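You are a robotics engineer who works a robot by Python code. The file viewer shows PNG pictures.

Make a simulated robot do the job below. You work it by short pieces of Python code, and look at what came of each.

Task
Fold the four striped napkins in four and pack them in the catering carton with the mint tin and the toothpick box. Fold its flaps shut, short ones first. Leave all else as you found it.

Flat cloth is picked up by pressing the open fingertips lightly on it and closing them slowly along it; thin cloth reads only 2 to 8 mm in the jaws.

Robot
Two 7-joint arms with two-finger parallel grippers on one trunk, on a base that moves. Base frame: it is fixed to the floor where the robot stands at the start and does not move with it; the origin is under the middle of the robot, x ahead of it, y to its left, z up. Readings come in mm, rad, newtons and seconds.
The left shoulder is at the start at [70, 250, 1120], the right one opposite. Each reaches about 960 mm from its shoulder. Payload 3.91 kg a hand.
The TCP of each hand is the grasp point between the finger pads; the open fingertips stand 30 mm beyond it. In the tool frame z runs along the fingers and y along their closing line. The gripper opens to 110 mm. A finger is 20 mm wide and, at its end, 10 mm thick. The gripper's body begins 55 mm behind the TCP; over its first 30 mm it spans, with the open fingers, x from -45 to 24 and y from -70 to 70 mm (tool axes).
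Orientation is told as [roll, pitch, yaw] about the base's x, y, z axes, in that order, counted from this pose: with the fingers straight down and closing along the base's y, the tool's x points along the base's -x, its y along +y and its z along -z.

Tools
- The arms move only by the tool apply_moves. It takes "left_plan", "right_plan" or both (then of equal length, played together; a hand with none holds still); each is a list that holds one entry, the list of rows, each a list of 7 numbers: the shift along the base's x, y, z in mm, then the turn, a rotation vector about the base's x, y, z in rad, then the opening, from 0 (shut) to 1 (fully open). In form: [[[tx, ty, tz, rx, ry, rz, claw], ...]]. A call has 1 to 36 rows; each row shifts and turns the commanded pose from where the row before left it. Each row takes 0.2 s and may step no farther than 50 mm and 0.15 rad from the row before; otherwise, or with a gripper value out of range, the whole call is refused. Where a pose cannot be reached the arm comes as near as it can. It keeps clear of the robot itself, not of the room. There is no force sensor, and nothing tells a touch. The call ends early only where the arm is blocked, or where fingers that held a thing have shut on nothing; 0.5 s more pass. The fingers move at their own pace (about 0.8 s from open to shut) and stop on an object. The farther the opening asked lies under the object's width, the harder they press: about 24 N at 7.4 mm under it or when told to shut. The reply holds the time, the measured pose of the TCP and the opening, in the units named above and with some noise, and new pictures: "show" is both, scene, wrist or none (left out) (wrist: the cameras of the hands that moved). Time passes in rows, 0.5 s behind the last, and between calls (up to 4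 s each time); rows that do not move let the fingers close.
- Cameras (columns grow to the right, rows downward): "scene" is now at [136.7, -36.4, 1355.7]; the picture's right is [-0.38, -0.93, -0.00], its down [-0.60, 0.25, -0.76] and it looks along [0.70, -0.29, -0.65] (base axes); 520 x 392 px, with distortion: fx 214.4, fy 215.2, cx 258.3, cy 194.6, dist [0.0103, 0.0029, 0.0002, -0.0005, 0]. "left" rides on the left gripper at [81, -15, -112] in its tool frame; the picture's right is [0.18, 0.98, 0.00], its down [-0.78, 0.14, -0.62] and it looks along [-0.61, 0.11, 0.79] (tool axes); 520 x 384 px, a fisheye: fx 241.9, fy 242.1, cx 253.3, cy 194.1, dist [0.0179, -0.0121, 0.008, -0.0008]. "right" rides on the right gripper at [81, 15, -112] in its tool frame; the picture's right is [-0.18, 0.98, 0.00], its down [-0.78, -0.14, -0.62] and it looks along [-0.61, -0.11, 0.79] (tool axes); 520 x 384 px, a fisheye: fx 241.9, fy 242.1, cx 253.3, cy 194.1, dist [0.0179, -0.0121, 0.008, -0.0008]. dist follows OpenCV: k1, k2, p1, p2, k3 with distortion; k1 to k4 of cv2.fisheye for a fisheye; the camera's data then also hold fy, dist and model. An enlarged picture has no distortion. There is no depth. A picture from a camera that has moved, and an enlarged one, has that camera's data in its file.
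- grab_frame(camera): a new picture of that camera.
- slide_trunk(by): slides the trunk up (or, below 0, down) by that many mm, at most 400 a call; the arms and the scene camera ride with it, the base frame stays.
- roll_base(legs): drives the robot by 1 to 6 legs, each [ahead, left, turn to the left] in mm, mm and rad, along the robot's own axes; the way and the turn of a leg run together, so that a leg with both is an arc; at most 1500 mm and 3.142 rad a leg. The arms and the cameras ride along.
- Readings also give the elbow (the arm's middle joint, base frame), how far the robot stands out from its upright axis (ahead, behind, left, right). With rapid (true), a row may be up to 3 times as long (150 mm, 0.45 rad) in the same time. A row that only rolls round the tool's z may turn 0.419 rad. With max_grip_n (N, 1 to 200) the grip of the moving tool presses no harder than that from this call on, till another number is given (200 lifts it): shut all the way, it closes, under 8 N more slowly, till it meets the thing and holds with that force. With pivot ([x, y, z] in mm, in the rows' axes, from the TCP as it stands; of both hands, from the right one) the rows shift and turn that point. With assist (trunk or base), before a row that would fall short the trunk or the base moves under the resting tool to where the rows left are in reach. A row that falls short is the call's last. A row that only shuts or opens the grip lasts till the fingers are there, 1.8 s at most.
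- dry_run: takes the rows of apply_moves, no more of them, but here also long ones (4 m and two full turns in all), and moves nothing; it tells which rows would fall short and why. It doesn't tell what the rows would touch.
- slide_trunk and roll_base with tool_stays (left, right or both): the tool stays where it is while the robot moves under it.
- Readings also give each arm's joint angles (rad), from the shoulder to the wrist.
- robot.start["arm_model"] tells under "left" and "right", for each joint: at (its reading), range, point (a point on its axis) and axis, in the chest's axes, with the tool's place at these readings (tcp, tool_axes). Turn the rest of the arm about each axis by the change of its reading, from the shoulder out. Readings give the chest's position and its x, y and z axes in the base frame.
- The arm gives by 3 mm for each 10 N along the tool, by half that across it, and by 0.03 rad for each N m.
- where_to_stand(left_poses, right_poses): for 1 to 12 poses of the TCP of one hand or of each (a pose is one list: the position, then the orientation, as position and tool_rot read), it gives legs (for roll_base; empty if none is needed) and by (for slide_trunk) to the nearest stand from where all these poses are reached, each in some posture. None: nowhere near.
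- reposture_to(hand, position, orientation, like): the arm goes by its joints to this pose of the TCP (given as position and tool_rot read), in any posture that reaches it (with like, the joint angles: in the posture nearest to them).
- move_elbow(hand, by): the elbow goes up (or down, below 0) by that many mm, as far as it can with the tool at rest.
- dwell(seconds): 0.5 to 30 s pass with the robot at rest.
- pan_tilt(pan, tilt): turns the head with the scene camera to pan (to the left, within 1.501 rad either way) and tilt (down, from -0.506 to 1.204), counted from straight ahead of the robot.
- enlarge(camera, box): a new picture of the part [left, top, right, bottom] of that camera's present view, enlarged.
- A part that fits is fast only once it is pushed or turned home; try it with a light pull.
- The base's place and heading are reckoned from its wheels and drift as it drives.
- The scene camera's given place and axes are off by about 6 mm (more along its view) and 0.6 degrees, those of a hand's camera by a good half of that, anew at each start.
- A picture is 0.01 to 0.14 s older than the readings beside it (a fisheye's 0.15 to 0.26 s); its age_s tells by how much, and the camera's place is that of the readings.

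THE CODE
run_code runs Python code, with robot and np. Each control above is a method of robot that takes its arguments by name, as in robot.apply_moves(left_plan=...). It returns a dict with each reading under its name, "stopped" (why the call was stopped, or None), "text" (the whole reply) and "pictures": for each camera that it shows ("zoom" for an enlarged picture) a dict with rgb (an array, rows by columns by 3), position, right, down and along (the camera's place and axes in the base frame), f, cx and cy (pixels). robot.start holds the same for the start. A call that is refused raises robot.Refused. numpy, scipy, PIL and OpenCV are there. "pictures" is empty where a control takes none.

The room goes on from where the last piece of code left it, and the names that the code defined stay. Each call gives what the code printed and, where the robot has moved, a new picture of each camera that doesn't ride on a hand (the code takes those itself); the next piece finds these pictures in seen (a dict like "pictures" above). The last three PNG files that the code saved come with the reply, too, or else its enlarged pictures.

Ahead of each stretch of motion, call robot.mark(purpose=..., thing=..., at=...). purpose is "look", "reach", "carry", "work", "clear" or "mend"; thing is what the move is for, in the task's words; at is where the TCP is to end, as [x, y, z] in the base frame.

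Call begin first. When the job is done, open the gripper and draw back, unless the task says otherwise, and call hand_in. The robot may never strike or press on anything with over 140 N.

Request:
begin()

```text
The code runs in /workdir/runs/start0.
time: 0.0
left_position: [501.5, -16.1, 1079.2]
left_tool_rot: [0.007, -0.002, 0.0]
left_finger_gap: 110.0
left_joint angles: [1.841, 0.298, -1.489, 1.749, 1.85, -1.686, 1.477]
left_elbow: [443.9, 348.9, 1224.9]
right_position: [416.2, -588.7, 1098.3]
right_tool_rot: [0.003, 0.005, 0.003]
right_finger_gap: 110.0
right_joint angles: [0.344, 1.868, -0.143, 1.799, 1.895, -1.71, 0.176]
right_elbow: [50.0, -633.0, 1234.0]
trunk travel left (down, up): [-555.0, 385.0]
robot x, y, heading: [-0.2, -0.3, 0.0]
stands out: [550.0, 290.0, 410.0, 710.0]
chest position: [3.3, -2.0, 1119.4]
chest axes: [[1.0, 0.0001, -0.0031], [-0.0001, 1.0, 0.0019], [0.0031, -0.0019, 1.0]]
head pan, tilt: [-0.389, 0.707]
at 0 s; pictures: scene
```

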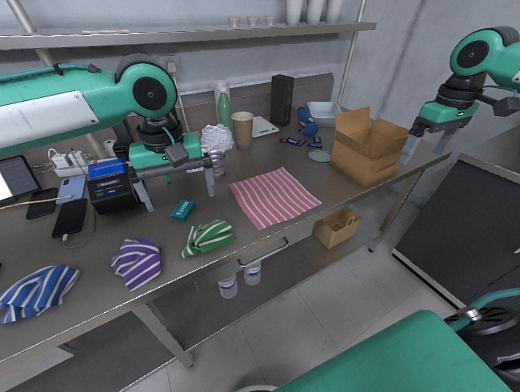

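```python
import json
from PIL import Image
s=robot.start
print({k:v for k,v in s.items() if k not in ('pictures','text')})
p=s['pictures']['scene']
print({k:(v if k!='rgb' else v.shape) for k,v in p.items()})
def save(p,name,scale=1):
    im=Image.fromarray(p['rgb'])
    if scale!=1: im=im.resize((int(im.width*scale),int(im.height*scale)),Image.BICUBIC)
    im.save(name)
l=robot.grab_frame(camera='left'); r=robot.grab_frame(camera='right')
print(l['text']); print(r['text'])
print({k:(v if k!='rgb' else v.shape) for k,v in l['pictures']['left'].items()})
save(p,'s0.png',2.5)
save(l['pictures']['left'],'l0.png',2.5); save(r['pictures']['right'],'r0.png',2.5)
```

```text
{'stopped': None, 'time': 0.0, 'left_position': [501.5, -16.1, 1079.2], 'left_tool_rot': [0.007, -0.002, 0.0], 'left_finger_gap': 110.0, 'left_joint angles': [1.841, 0.298, -1.489, 1.749, 1.85, -1.686, 1.477], 'left_elbow': [443.9, 348.9, 1224.9], 'right_position': [416.2, -588.7, 1098.3], 'right_tool_rot': [0.003, 0.005, 0.003], 'right_finger_gap': 110.0, 'right_joint angles': [0.344, 1.868, -0.143, 1.799, 1.895, -1.71, 0.176], 'right_elbow': [50.0, -633.0, 1234.0], 'trunk travel left (down, up)': [-555.0, 385.0], 'robot x, y, heading': [-0.2, -0.3, 0.0], 'stands out': [550.0, 290.0, 410.0, 710.0], 'chest position': [3.3, -2.0, 1119.4], 'chest axes': [[1.0, 0.0001, -0.0031], [-0.0001, 1.0, 0.0019], [0.0031, -0.0019, 1.0]], 'head pan, tilt': [-0.389, 0.707], 'arm_model': {'left': {'at': [1.84167, 0.29828, -1.48946, 1.74865, 1.84987, -1.68512, 1.47602], 'range': [[-1.15192, 2.96706], [-0.40143, 2.56563], [-2.56563, 2.56563], [0.03491, 2.51327], [-2.86234, 2.86234], [-2.00713, 2.00713], [-3.00197, 3.00197]], 'point': [[66.6, 176.5, 0.2], [66.6, 252.1, 0.1], [177.0, 287.4, 31.0], [439.8, 350.8, 106.5], [469.9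, 236.1, 125.3], [493.3, -12.8, 153.2], [493.8, -12.6, 98.3]], 'axis': [[0.0, -1.0, 0.0019], [-0.2706, 0.0018, 0.9627], [-0.9202, -0.2944, -0.2581], [0.2927, -0.0795, -0.9529], [-0.0931, 0.9894, -0.1111], [-0.9955, -0.0947, -0.0088], [-0.0085, -0.0038, 1.0]], 'slides': [False, False, False, False, False, False, False], 'tcp': [494.9, -12.1, -36.7], 'tool_axes': [[-1.0, 0.0, -0.0085], [-0.0001, 1.0, 0.0038], [0.0085, 0.0038, -1.0]]}, 'right': {'at': [0.34435, 1.86715, -0.14277, 1.80031, 1.89508, -1.71112, 0.17645], 'range': [[-1.15192, 2.96706], [-0.40143, 2.56563], [-2.56563, 2.56563], [0.03491, 2.51327], [-2.86234, 2.86234], [-2.00713, 2.00713], [-3.00197, 3.00197]], 'point': [[66.6, -172.3, 0.9], [66.6, -247.9, 1.0], [54.6, -362.6, 34.2], [46.3, -631.1, 115.7], [164.2, -628.9, 138.7], [409.2, -584.3, 174.1], [409.3, -584.3, 119.1]], 'axis': [[0.0, -1.0, 0.0019], [-0.9403, -0.0006, -0.3405], [-0.0994, -0.9559, 0.2763], [-0.1885, 0.2908, 0.938], [0.974, 0.1774, 0.1408], [0.179, -0.9838, 0.0012], [0.0011, -0.001, -1.0]], 'slides': [False, False, False, False, False, False, False], 'tcp': [409.4, -584.5, -15.9], 'tool_axes': [[-1.0, -0.0034, -0.0011], [-0.0034, 1.0, -0.001], [0.0011, -0.001, -1.0]]}}}
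{'position': array([ 136.7,  -36.4, 1355.7]), 'right': array([-3.796e-01, -9.252e-01, -6.000e-04]), 'down': array([-0.6026,  0.2477, -0.7587]), 'along': array([ 0.702 , -0.2876, -0.6515]), 'f': 214.4, 'cx': 258.3, 'cy': 194.6, 'fy': 215.2, 'dist': array([ 0.0103,  0.0029,  0.0002, -0.0005,  0.    ]), 'model': 'radial', 'age_s': 0.095, 'rgb': (392, 520, 3)}
taken
taken
{'position': array([ 420.7,  -31.8, 1191.1]), 'right': array([-0.1789,  0.9838,  0.008 ]), 'down': array([0.7741, 0.1357, 0.6183]), 'along': array([ 0.6072,  0.1168, -0.7859]), 'f': 241.9, 'cx': 253.3, 'cy': 194.1, 'fy': 242.1, 'dist': array([ 0.0179, -0.0121,  0.008 , -0.0008]), 'model': 'fisheye', 'age_s': 0.185, 'rgb': (384, 520, 3)}
at 4 s; pictures: s0.png, l0.png, r0.png
```

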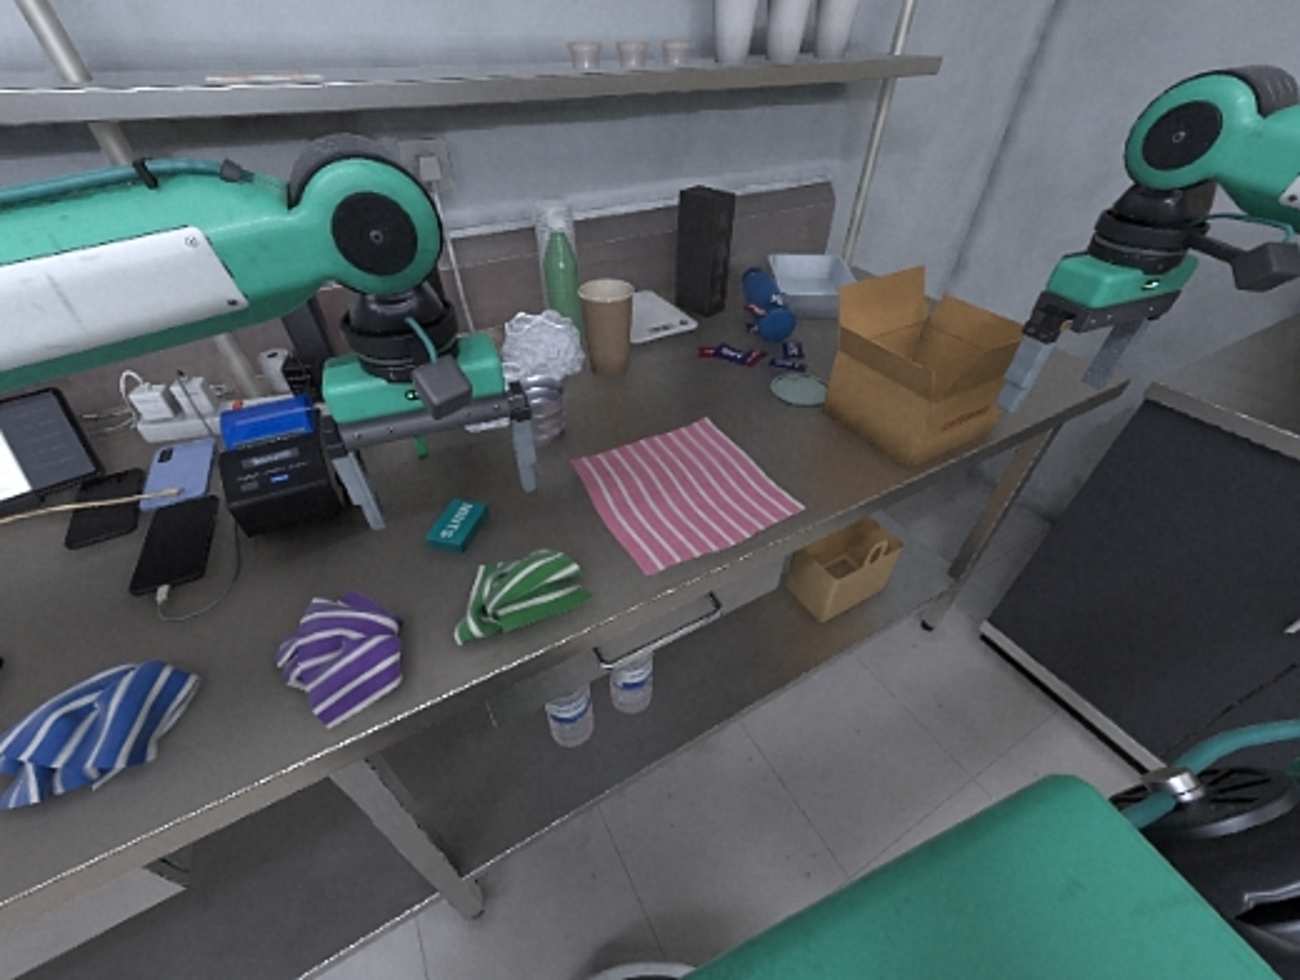

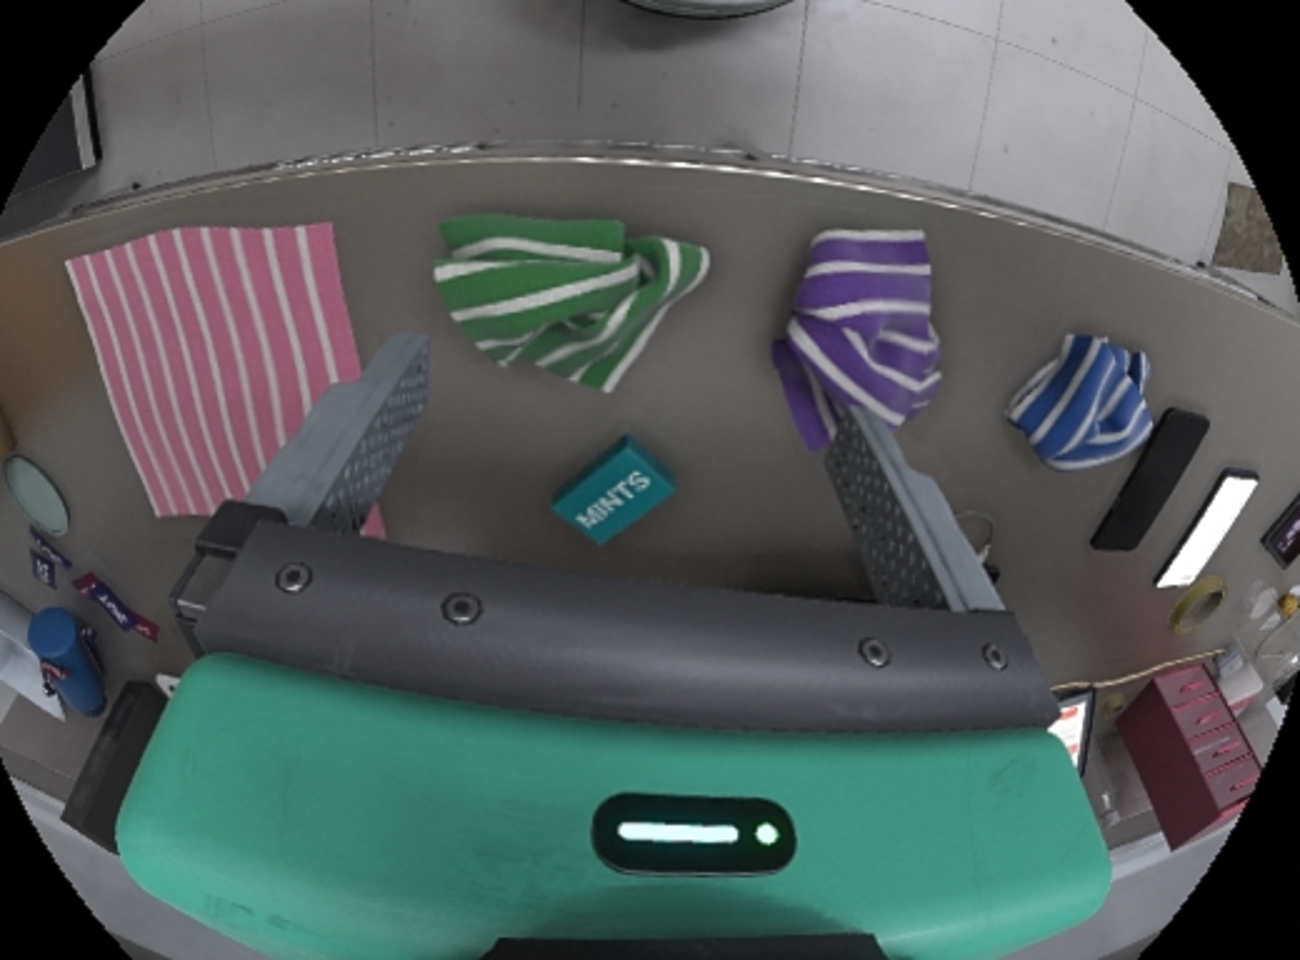

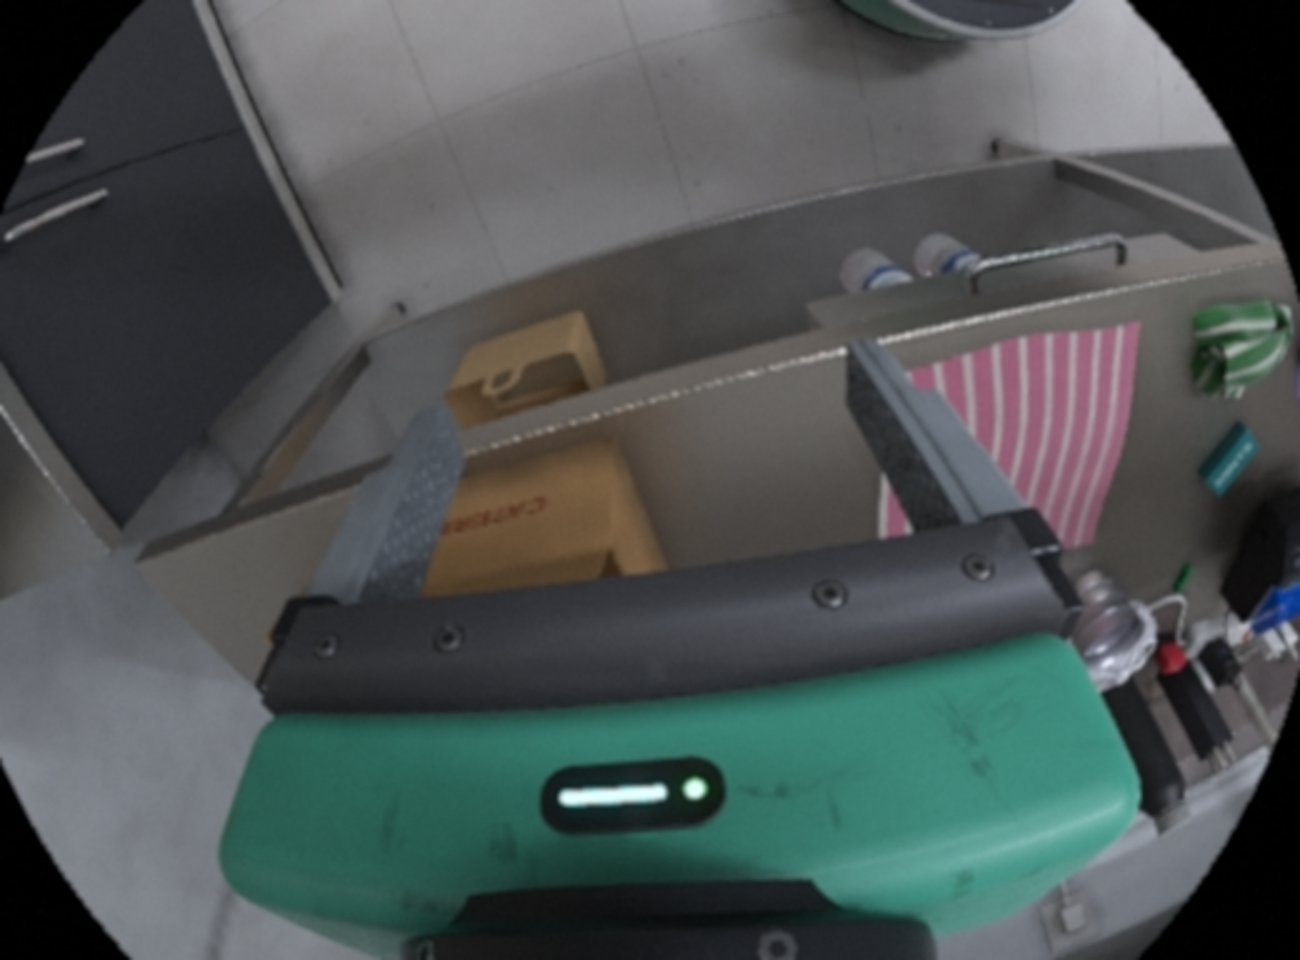

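```python
import cv2
from scipy.spatial.transform import Rotation as Rot
def Kmat(p): return np.array([[p['f'],0,p['cx']],[0,p.get('fy',p['f']),p['cy']],[0,0,1.]])
def Rcam(p):
    R=np.array([p['right'],p['down'],p['along']],float)
    u,_,vt=np.linalg.svd(R); return u@vt
def rays(p,uv):
    uv=np.array(uv,float).reshape(-1,1,2)
    m=p.get('model')
    if m=='fisheye':
        xd=(uv[:,0,0]-p['cx'])/p['f']; yd=(uv[:,0,1]-p['cy'])/p['fy']; td=np.hypot(xd,yd); k=p['dist']; t=td.copy()
        for _ in range(20):
            t=td/(1+k[0]*t**2+k[1]*t**4+k[2]*t**6+k[3]*t**8)
        sc=np.sin(t)/np.maximum(td,1e-9)
        d=np.c_[xd*sc,yd*sc,np.cos(t)]
    else:
        n=cv2.undistortPoints(uv,Kmat(p),np.array(p.get('dist',np.zeros(5)),float) if p.get('dist') is not None else None).reshape(-1,2)
        d=np.c_[n,np.ones(len(n))]
    d=d@Rcam(p); return d/np.linalg.norm(d,axis=1)[:,None]
def proj(p,P):
    P=np.array(P,float).reshape(-1,3); c=(P-p['position'])@Rcam(p).T
    if p.get('model')=='fisheye':
        r=np.hypot(c[:,0],c[:,1]); t=np.arctan2(r,c[:,2]); k=p['dist']; td=t*(1+k[0]*t**2+k[1]*t**4+k[2]*t**6+k[3]*t**8)
        return np.c_[p['cx']+p['f']*td*c[:,0]/np.maximum(r,1e-9),p['cy']+p['fy']*td*c[:,1]/np.maximum(r,1e-9)]
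    z=np.maximum(c[:,2],1e-3); x=c[:,0]/z; y=c[:,1]/z
    d=p.get('dist'); 
    if d is not None and len(d)>=4:
        r2=x*x+y*y; f=1+d[0]*r2+d[1]*r2*r2
        x,y=x*f+2*d[2]*x*y+d[3]*(r2+2*x*x), y*f+d[2]*(r2+2*y*y)+2*d[3]*x*y
    return np.c_[p['cx']+p['f']*x,p['cy']+p.get('fy',p['f'])*y]
def onz(p,uv,z):
    d=rays(p,uv); t=(z-p['position'][2])/d[:,2]; return p['position']+d*t[:,None]
def tri(*obs):
    A=np.zeros((3,3)); b=np.zeros(3); L=[]
    for p,uv in obs:
        d=rays(p,uv)[0]; M=np.eye(3)-np.outer(d,d); A+=M; b+=M@p['position']; L.append((M,p['position']))
    X=np.linalg.solve(A,b); return X.round(1),[round(float(np.linalg.norm(M@(X-o))),1) for M,o in L]
def sp(u,v,s=2.5): return ((u+.5)/s-.5,(v+.5)/s-.5)
S0=s['pictures']['scene']; L0=l['pictures']['left']; R0=r['pictures']['right']
np.set_printoptions(suppress=True,precision=1,linewidth=160)
print('pink near-left',tri((S0,sp(646,575)),(L0,sp(332,223)),(R0,sp(1140,323))))
print('pink near-right',tri((S0,sp(804,508)),(L0,sp(66,261))))
print('pink far-right',tri((S0,sp(706,417)),(L0,sp(157,516))))
print('pink far-left',tri((S0,sp(570,460)),(R0,sp(1090,546))))
print('green tip',tri((S0,sp(457,643)),(L0,sp(709,255))))
z=robot.enlarge(camera='scene',box=[310,90,430,200]); print({k:(v if k!='rgb' else v.shape) for k,v in z['pictures']['zoom'].items()}); Zc=z['pictures']['zoom']; save(Zc,'z1.png',1.5)
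z=robot.enlarge(camera='scene',box=[190,70,350,190]); save(z['pictures']['zoom'],'z2.png',1.5)
z=robot.enlarge(camera='left',box=[380,120,520,350]); save(z['pictures']['zoom'],'z3.png',1.5)
```

```text
pink near-left (array([ 521.7, -195.3,  851.7]), [6.1, 3.2, 3.5])
pink near-right (array([ 544.6, -431.4,  861.6]), [3.6, 3.6])
pink far-right (array([ 792.1, -411.3,  860.2]), [4.4, 4.4])
pink far-left (array([ 772. , -173. ,  854.4]), [5.0, 5.0])
green tip (array([504.4,  25.8, 872.6]), [1.2, 1.2])
{'position': array([ 136.7,  -36.4, 1355.7]), 'right': array([-0.4, -0.9, -0. ]), 'down': array([-0.6,  0.2, -0.8]), 'along': array([ 0.7, -0.3, -0.7]), 'f': 768.1, 'cx': -138.2, 'cy': 372.2, 'age_s': 0.097, 'rgb': (392, 520, 3)}
at 9 s; pictures: z1.png, z2.png, z3.png
```

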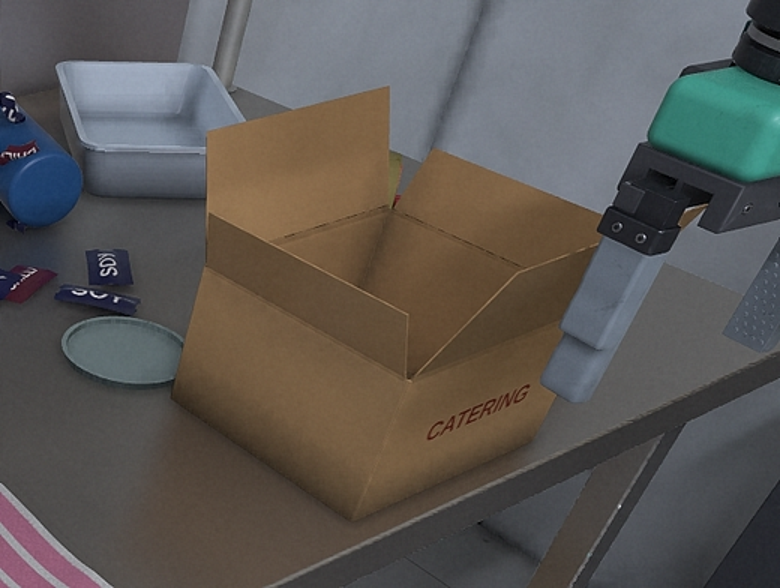

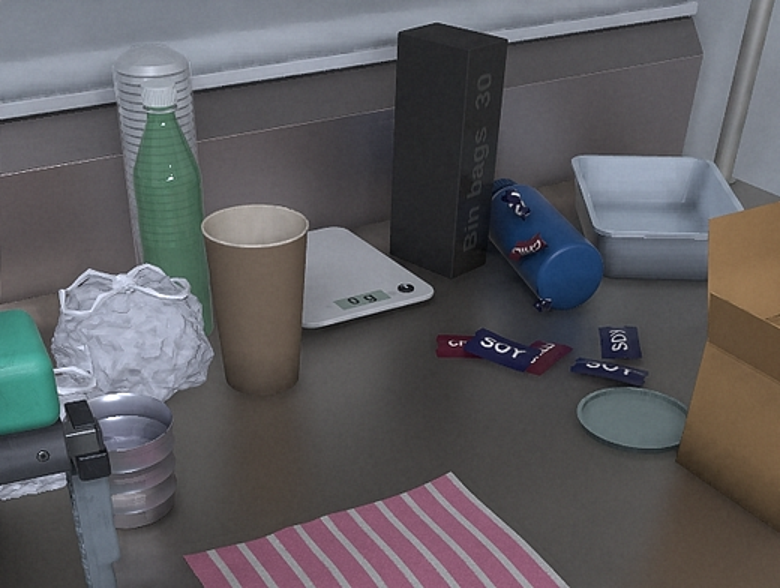

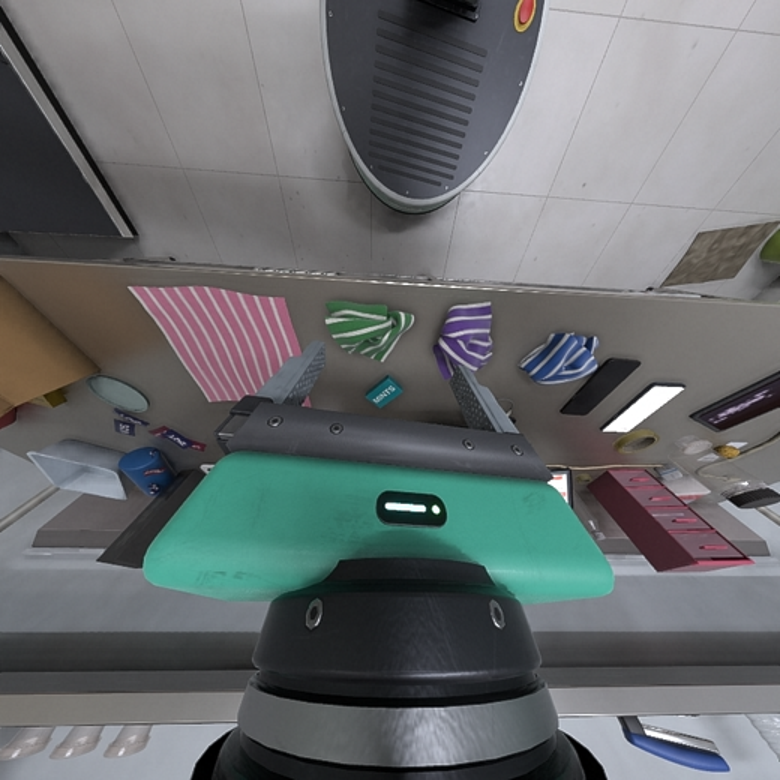

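```python
z=robot.enlarge(camera='left',box=[0,160,60,260]); save(z['pictures']['zoom'],'z1.png',1.5)
z=robot.enlarge(camera='left',box=[440,200,520,300]); save(z['pictures']['zoom'],'z2.png',1.5)
z=robot.enlarge(camera='scene',box=[345,100,400,140]); save(z['pictures']['zoom'],'z3.png',1.5)
```

```text
at 13 s; pictures: z1.png, z2.png, z3.png
```

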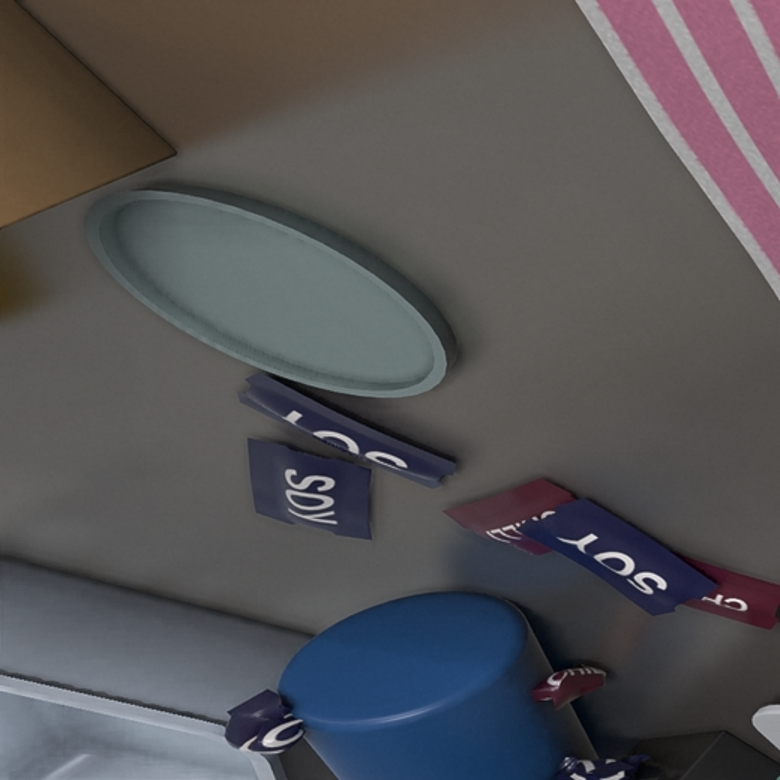

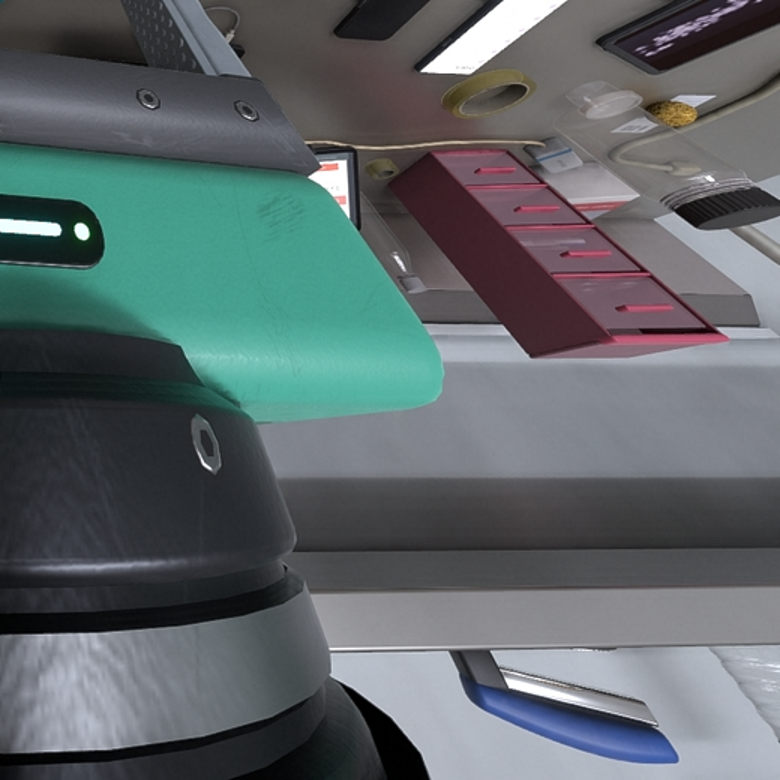

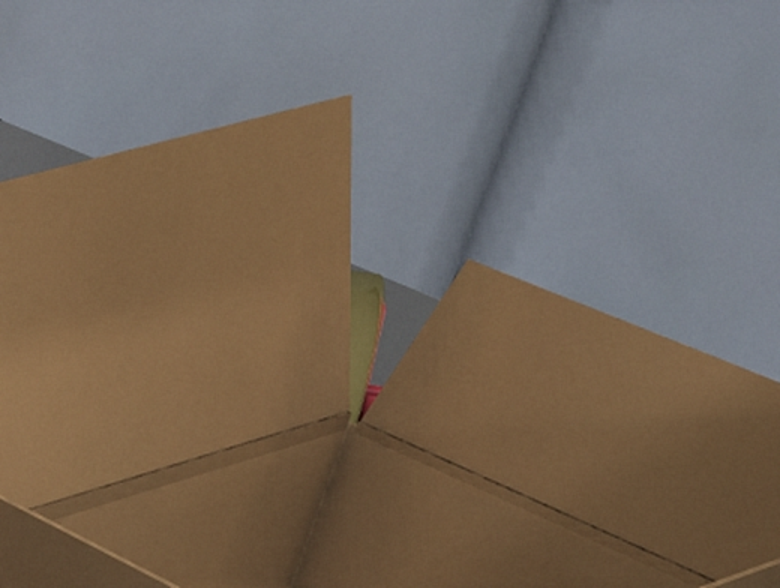

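```python
z=robot.enlarge(camera='left',box=[0,150,24,215]); save(z['pictures']['zoom'],'z1.png',1.5); print({k:(v if k!='rgb' else v.shape) for k,v in z['pictures']['zoom'].items()})
z=robot.enlarge(camera='right',box=[420,140,520,290]); save(z['pictures']['zoom'],'z2.png',1.5)
z=robot.enlarge(camera='scene',box=[0,130,220,330]); save(z['pictures']['zoom'],'z3.png',2)
```

```text
{'position': array([ 420.7,  -31.8, 1191.1]), 'right': array([-0.2,  1. ,  0. ]), 'down': array([0.8, 0.1, 0.6]), 'along': array([ 0.6,  0.1, -0.8]), 'f': 1193.2, 'cx': 2092.2, 'cy': 354.5, 'age_s': 0.189, 'rgb': (520, 520, 3)}
at 18 s; pictures: z1.png, z2.png, z3.png
```

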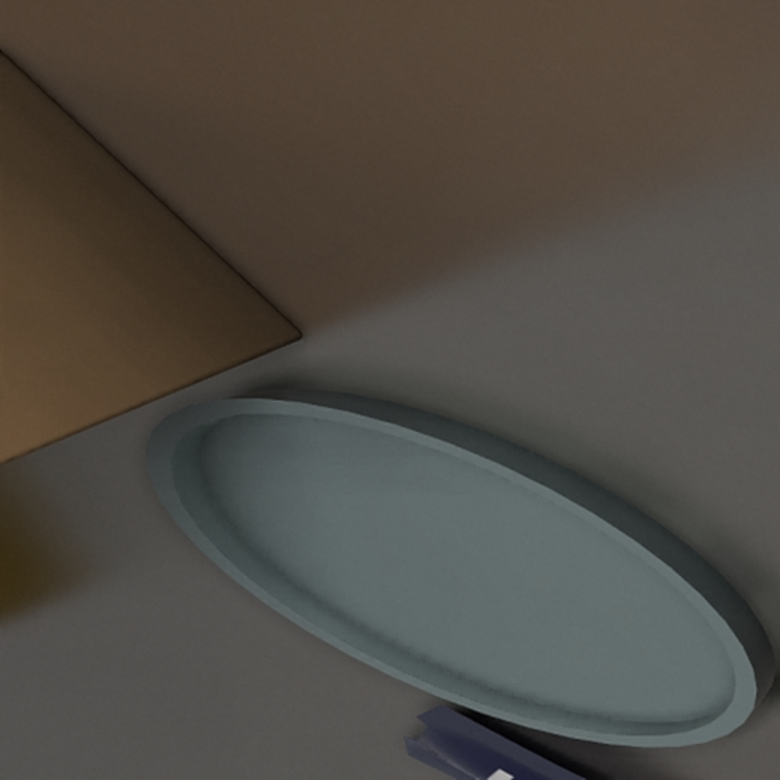

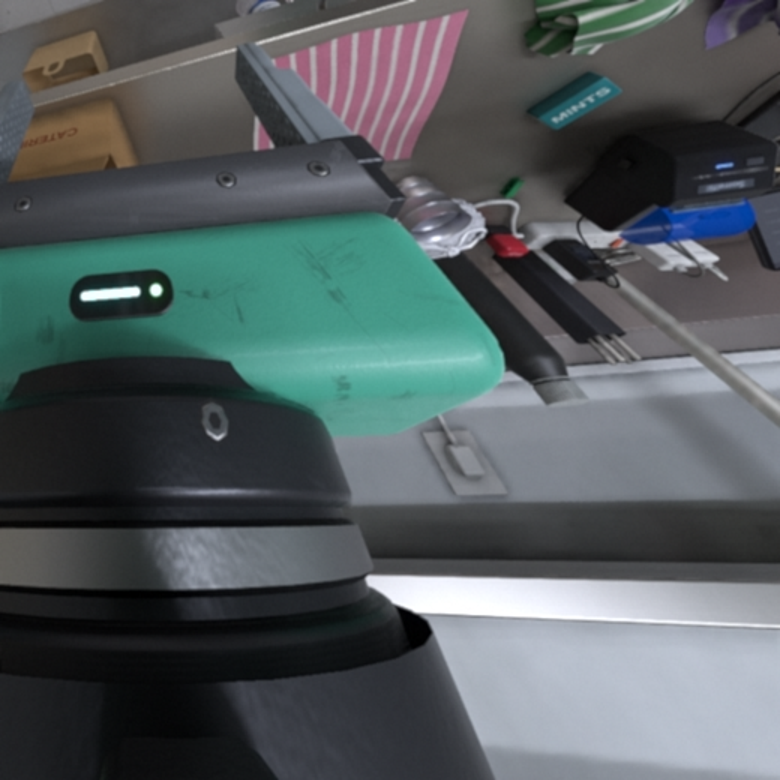

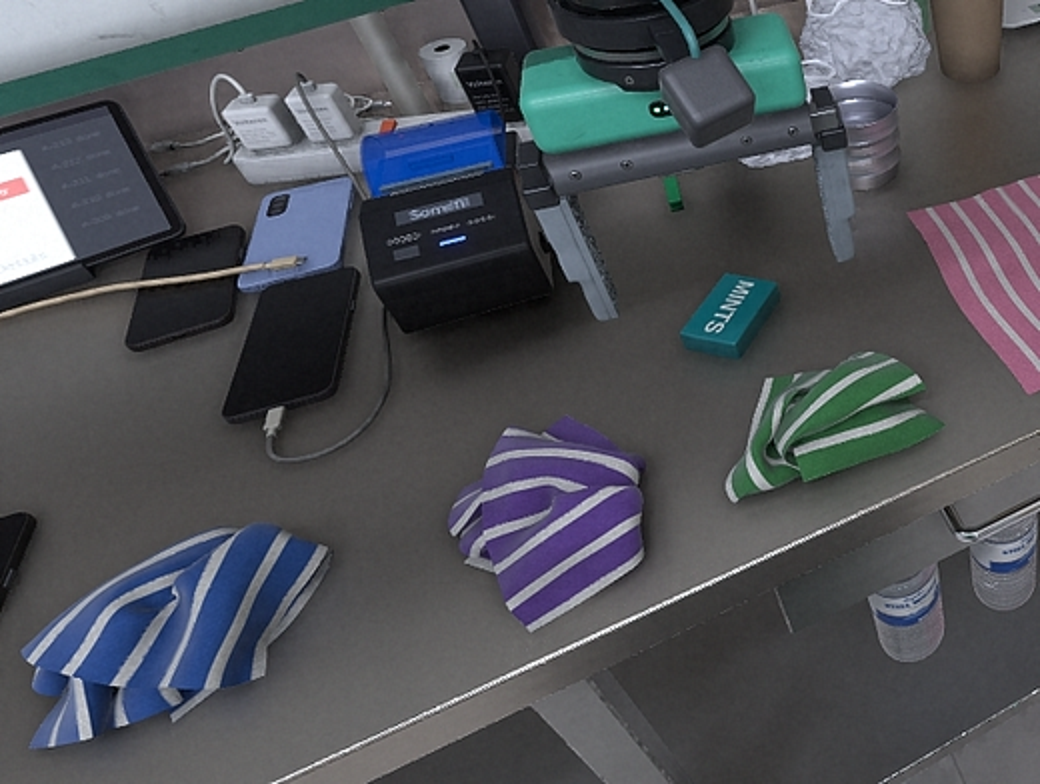

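```python
from PIL import ImageDraw
def topview(p,z,x0,x1,y0,y1,res=1.0,grid=50,name=None):
    # picture: up = +x, left = +y ; res = px per mm
    H=int((x1-x0)*res); W=int((y1-y0)*res)
    xs=x1-(np.arange(H)+.5)/res; ys=y1-(np.arange(W)+.5)/res
    X,Y=np.meshgrid(xs,ys,indexing='ij')
    P=np.c_[X.ravel(),Y.ravel(),np.full(X.size,z)]
    uv=proj(p,P).reshape(H,W,2).astype(np.float32)
    im=cv2.remap(p['rgb'],uv[...,0],uv[...,1],cv2.INTER_CUBIC)
    raw=im.copy()
    im=Image.fromarray(im); d=ImageDraw.Draw(im,'RGBA')
    if grid:
        for x in np.arange(np.ceil(x0/grid)*grid,x1,grid):
            v=(x1-x)*res; d.line([(0,v),(W,v)],fill=(255,255,0,70)); d.text((2,v),str(int(x)),fill=(255,255,0,255))
        for y in np.arange(np.ceil(y0/grid)*grid,y1,grid):
            u=(y1-y)*res; d.line([(u,0),(u,H)],fill=(255,255,0,70)); d.text((u+2,2),str(int(y)),fill=(255,255,0,255))
    if name: im.save(name)
    return im
ZT=856
topview(S0,ZT,400,1150,-1150,600,0.85,100,'t1.png')
z=robot.enlarge(camera='left',box=[380,120,520,350]); LW=z['pictures']['zoom']
topview(LW,ZT,400,1150,-1150,600,0.85,100,'t2.png')
topview(L0,ZT,400,1150,-1150,600,0.85,100,'t3.png')
q=lambda u,v:sp(u,v,1.5)
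print('bottom', onz(Zc,[q(352,521),q(172,398),q(532,441)],ZT))
```

```text
bottom [[ 565.  -629.8  856. ]
 [ 741.8 -609.8  856. ]
 [ 589.  -824.8  856. ]]
at 22 s; pictures: t1.png, t2.png, t3.png
```

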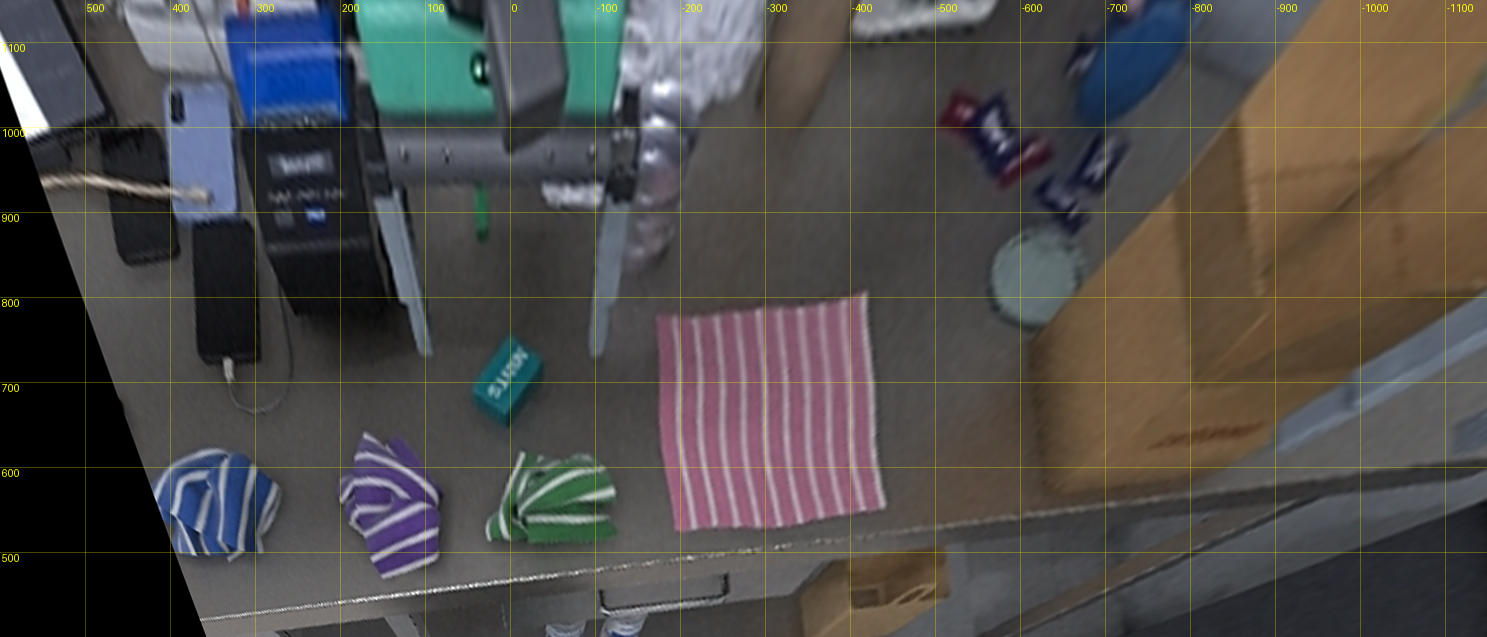

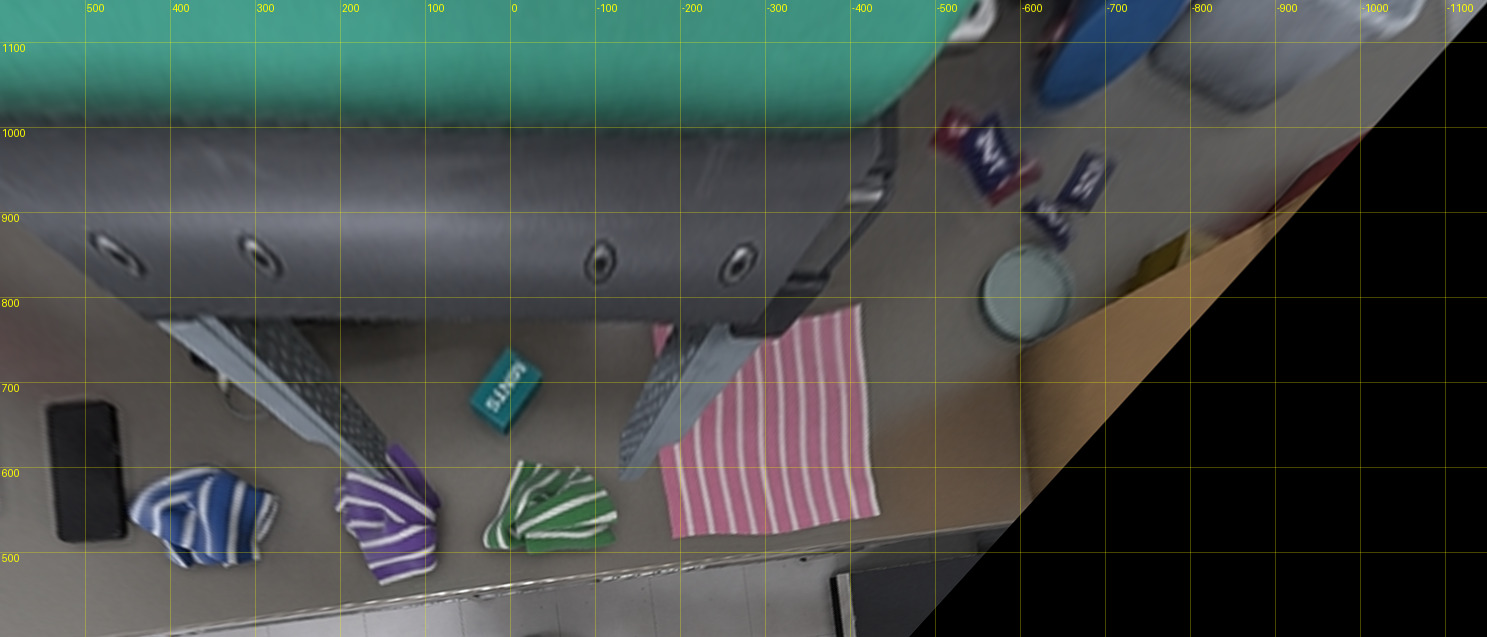

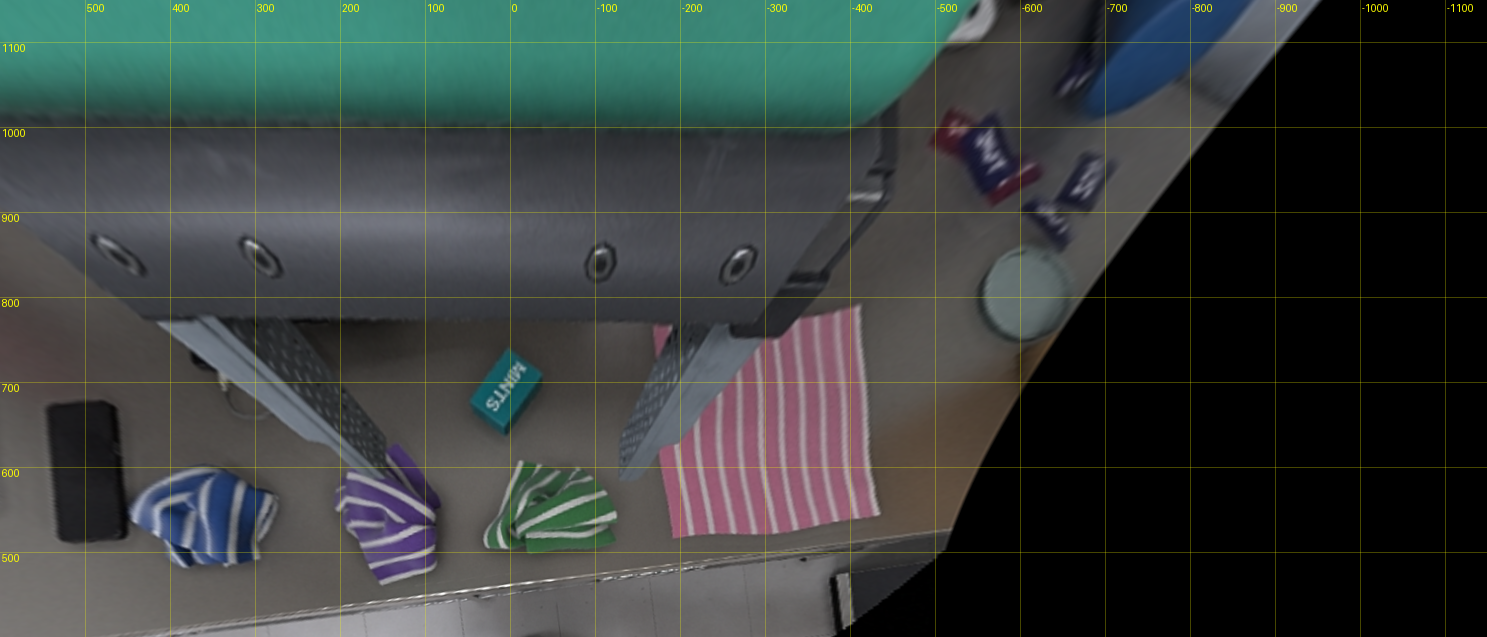

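```python
print('cab bottom front', onz(S0,[sp(982,638),sp(1145,770)],0), onz(S0,[sp(982,638),sp(1145,770)],100))
print('cab top', tri((S0,sp(1150,385)),(R0,sp(118,550))))
print('cab bottom', tri((S0,sp(982,630)),(R0,sp(338,295))))
print('table corner', tri((S0,sp(1128,380)),(R0,sp(135,560))))
print('table foot', tri((S0,sp(927,626)),(R0,sp(400,306))))
print('carton bottom', tri((S0,sp(915,465)),(R0,sp(612,440))))
def vert(p,uv,xy):
    d=rays(p,uv)[0]; o=p['position']; t=((np.array(xy)-o[:2])@d[:2])/(d[:2]@d[:2]); return o+t*d
print('rimA',vert(Zc,q(409,380),(565,-630)),'rimB',vert(Zc,q(205,266),(742,-610)))
for zz in (965,975,985): print(zz,onz(Zc,[q(409,380),q(205,266),q(392,207)],zz))
z=robot.enlarge(camera='left',box=[470,200,520,290]); save(z['pictures']['zoom'],'z1.png',1.5)
z=robot.enlarge(camera='scene',box=[60,0,380,70]); save(z['pictures']['zoom'],'z2.png',2)
z=robot.enlarge(camera='scene',box=[200,190,400,320]); save(z['pictures']['zoom'],'z3.png',2)
```

```text
cab bottom front [[  603.9 -1284.8     0. ]
 [  190.8 -1344.3     0. ]] [[  569.5 -1192.8   100. ]
 [  186.8 -1247.8   100. ]]
cab top (array([  574. , -1158.6,   877.5]), [2.7, 2.7])
cab bottom (array([  601.1, -1256.6,    55.2]), [3.5, 3.5])
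table corner (array([  596.3, -1145. ,   875.7]), [2.0, 2.0])
table foot (array([  667. , -1125.5,    52.9]), [7.1, 7.1])
carton bottom (array([ 552.9, -627.5,  872.9]), [1.4, 1.4])
rimA [ 565.1 -629.9  969.3] rimB [ 742.1 -609.9  969.3]
965 [[ 570.  -636.6  965. ]
 [ 748.8 -616.3  965. ]
 [ 776.7 -821.1  965. ]]
975 [[ 558.9 -621.2  975. ]
 [ 733.2 -601.4  975. ]
 [ 760.3 -801.   975. ]]
985 [[ 547.8 -605.8  985. ]
 [ 717.5 -586.6  985. ]
 [ 743.9 -781.   985. ]]
at 27 s; pictures: z1.png, z2.png, z3.png
```

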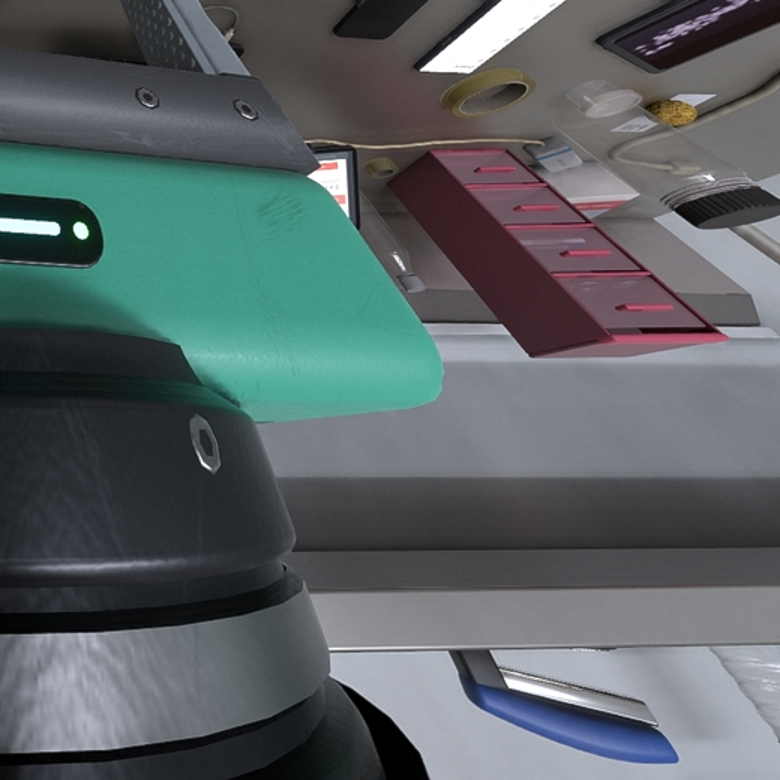

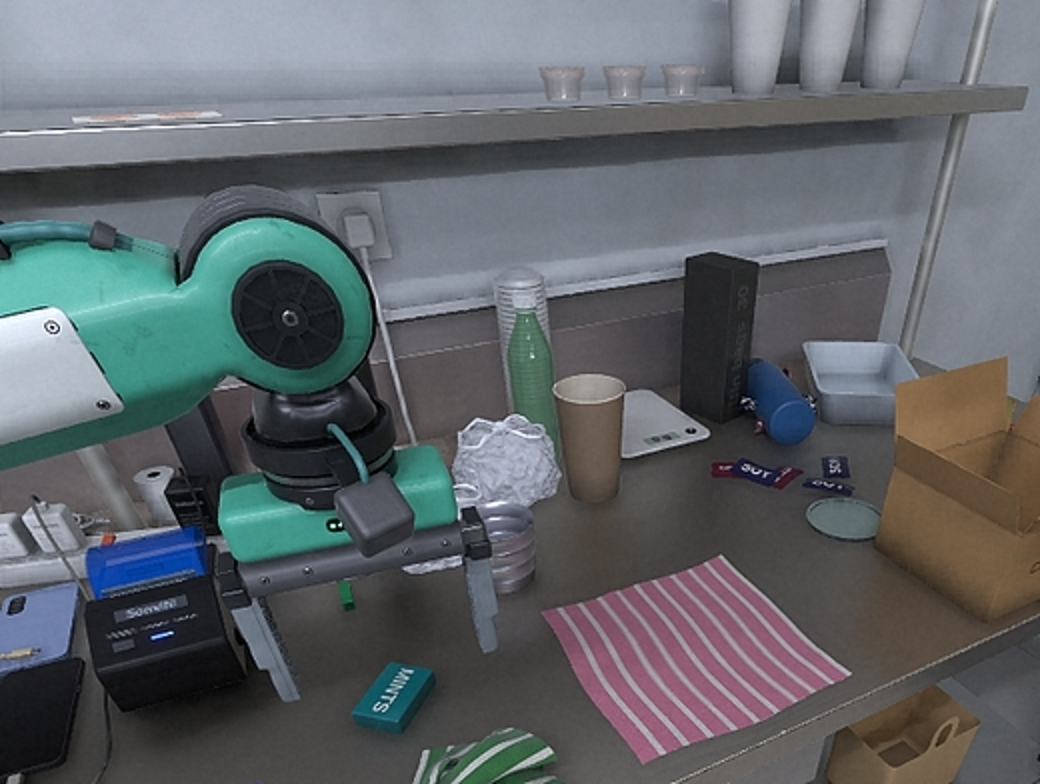

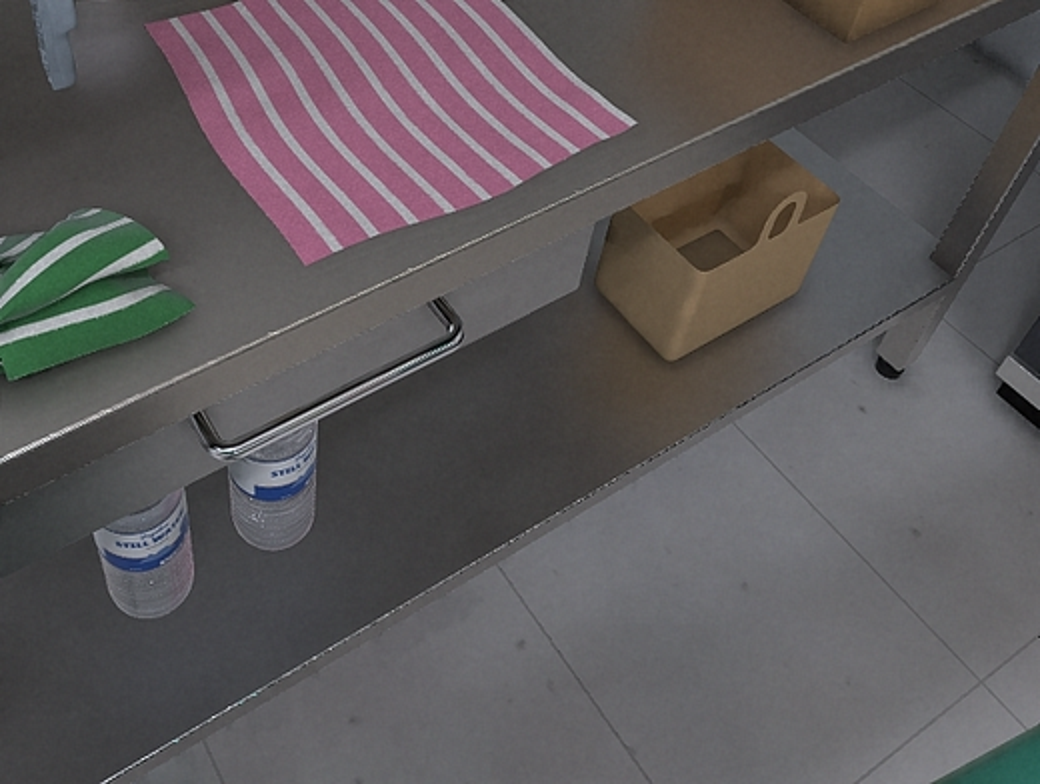

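```python
robot.mark(purpose='reach',thing='pink striped napkin',at=[590,-290,1160])
o=robot.slide_trunk(by=80)
o=robot.roll_base(legs=[[70,-335,0.12]])
print(o['text'])
S1=o['pictures']['scene']; L1=robot.grab_frame(camera='left')['pictures']['left']; R1=robot.grab_frame(camera='right')['pictures']['right']
save(S1,'s0.png',2.5); save(L1,'l0.png',2.5); save(R1,'r0.png',2.5)
ST=o
```

```text
time: 31.1
left_position: [588.3, -285.0, 1158.8]
left_tool_rot: [0.009, -0.002, 0.124]
left_finger_gap: 110.0
left_joint angles: [1.843, 0.298, -1.491, 1.749, 1.852, -1.686, 1.477]
left_elbow: [486.1, 70.1, 1305.1]
right_position: [574.3, -863.5, 1178.5]
right_tool_rot: [0.004, 0.007, 0.127]
right_finger_gap: 110.0
right_joint angles: [0.342, 1.868, -0.141, 1.799, 1.895, -1.712, 0.176]
right_elbow: [217.0, -952.9, 1313.1]
trunk travel left (down, up): [-634.0, 306.0]
robot x, y, heading: [87.7, -331.9, 0.123]
stands out: [550.0, 290.0, 410.0, 710.0]
chest position: [92.7, -332.1, 1199.1]
chest axes: [[0.9924, 0.123, -0.003], [-0.123, 0.9924, 0.0017], [0.0032, -0.0013, 1.0]]
head pan, tilt: [-0.389, 0.707]
at 31 s; pictures: scene, s0.png, l0.png, r0.png
```

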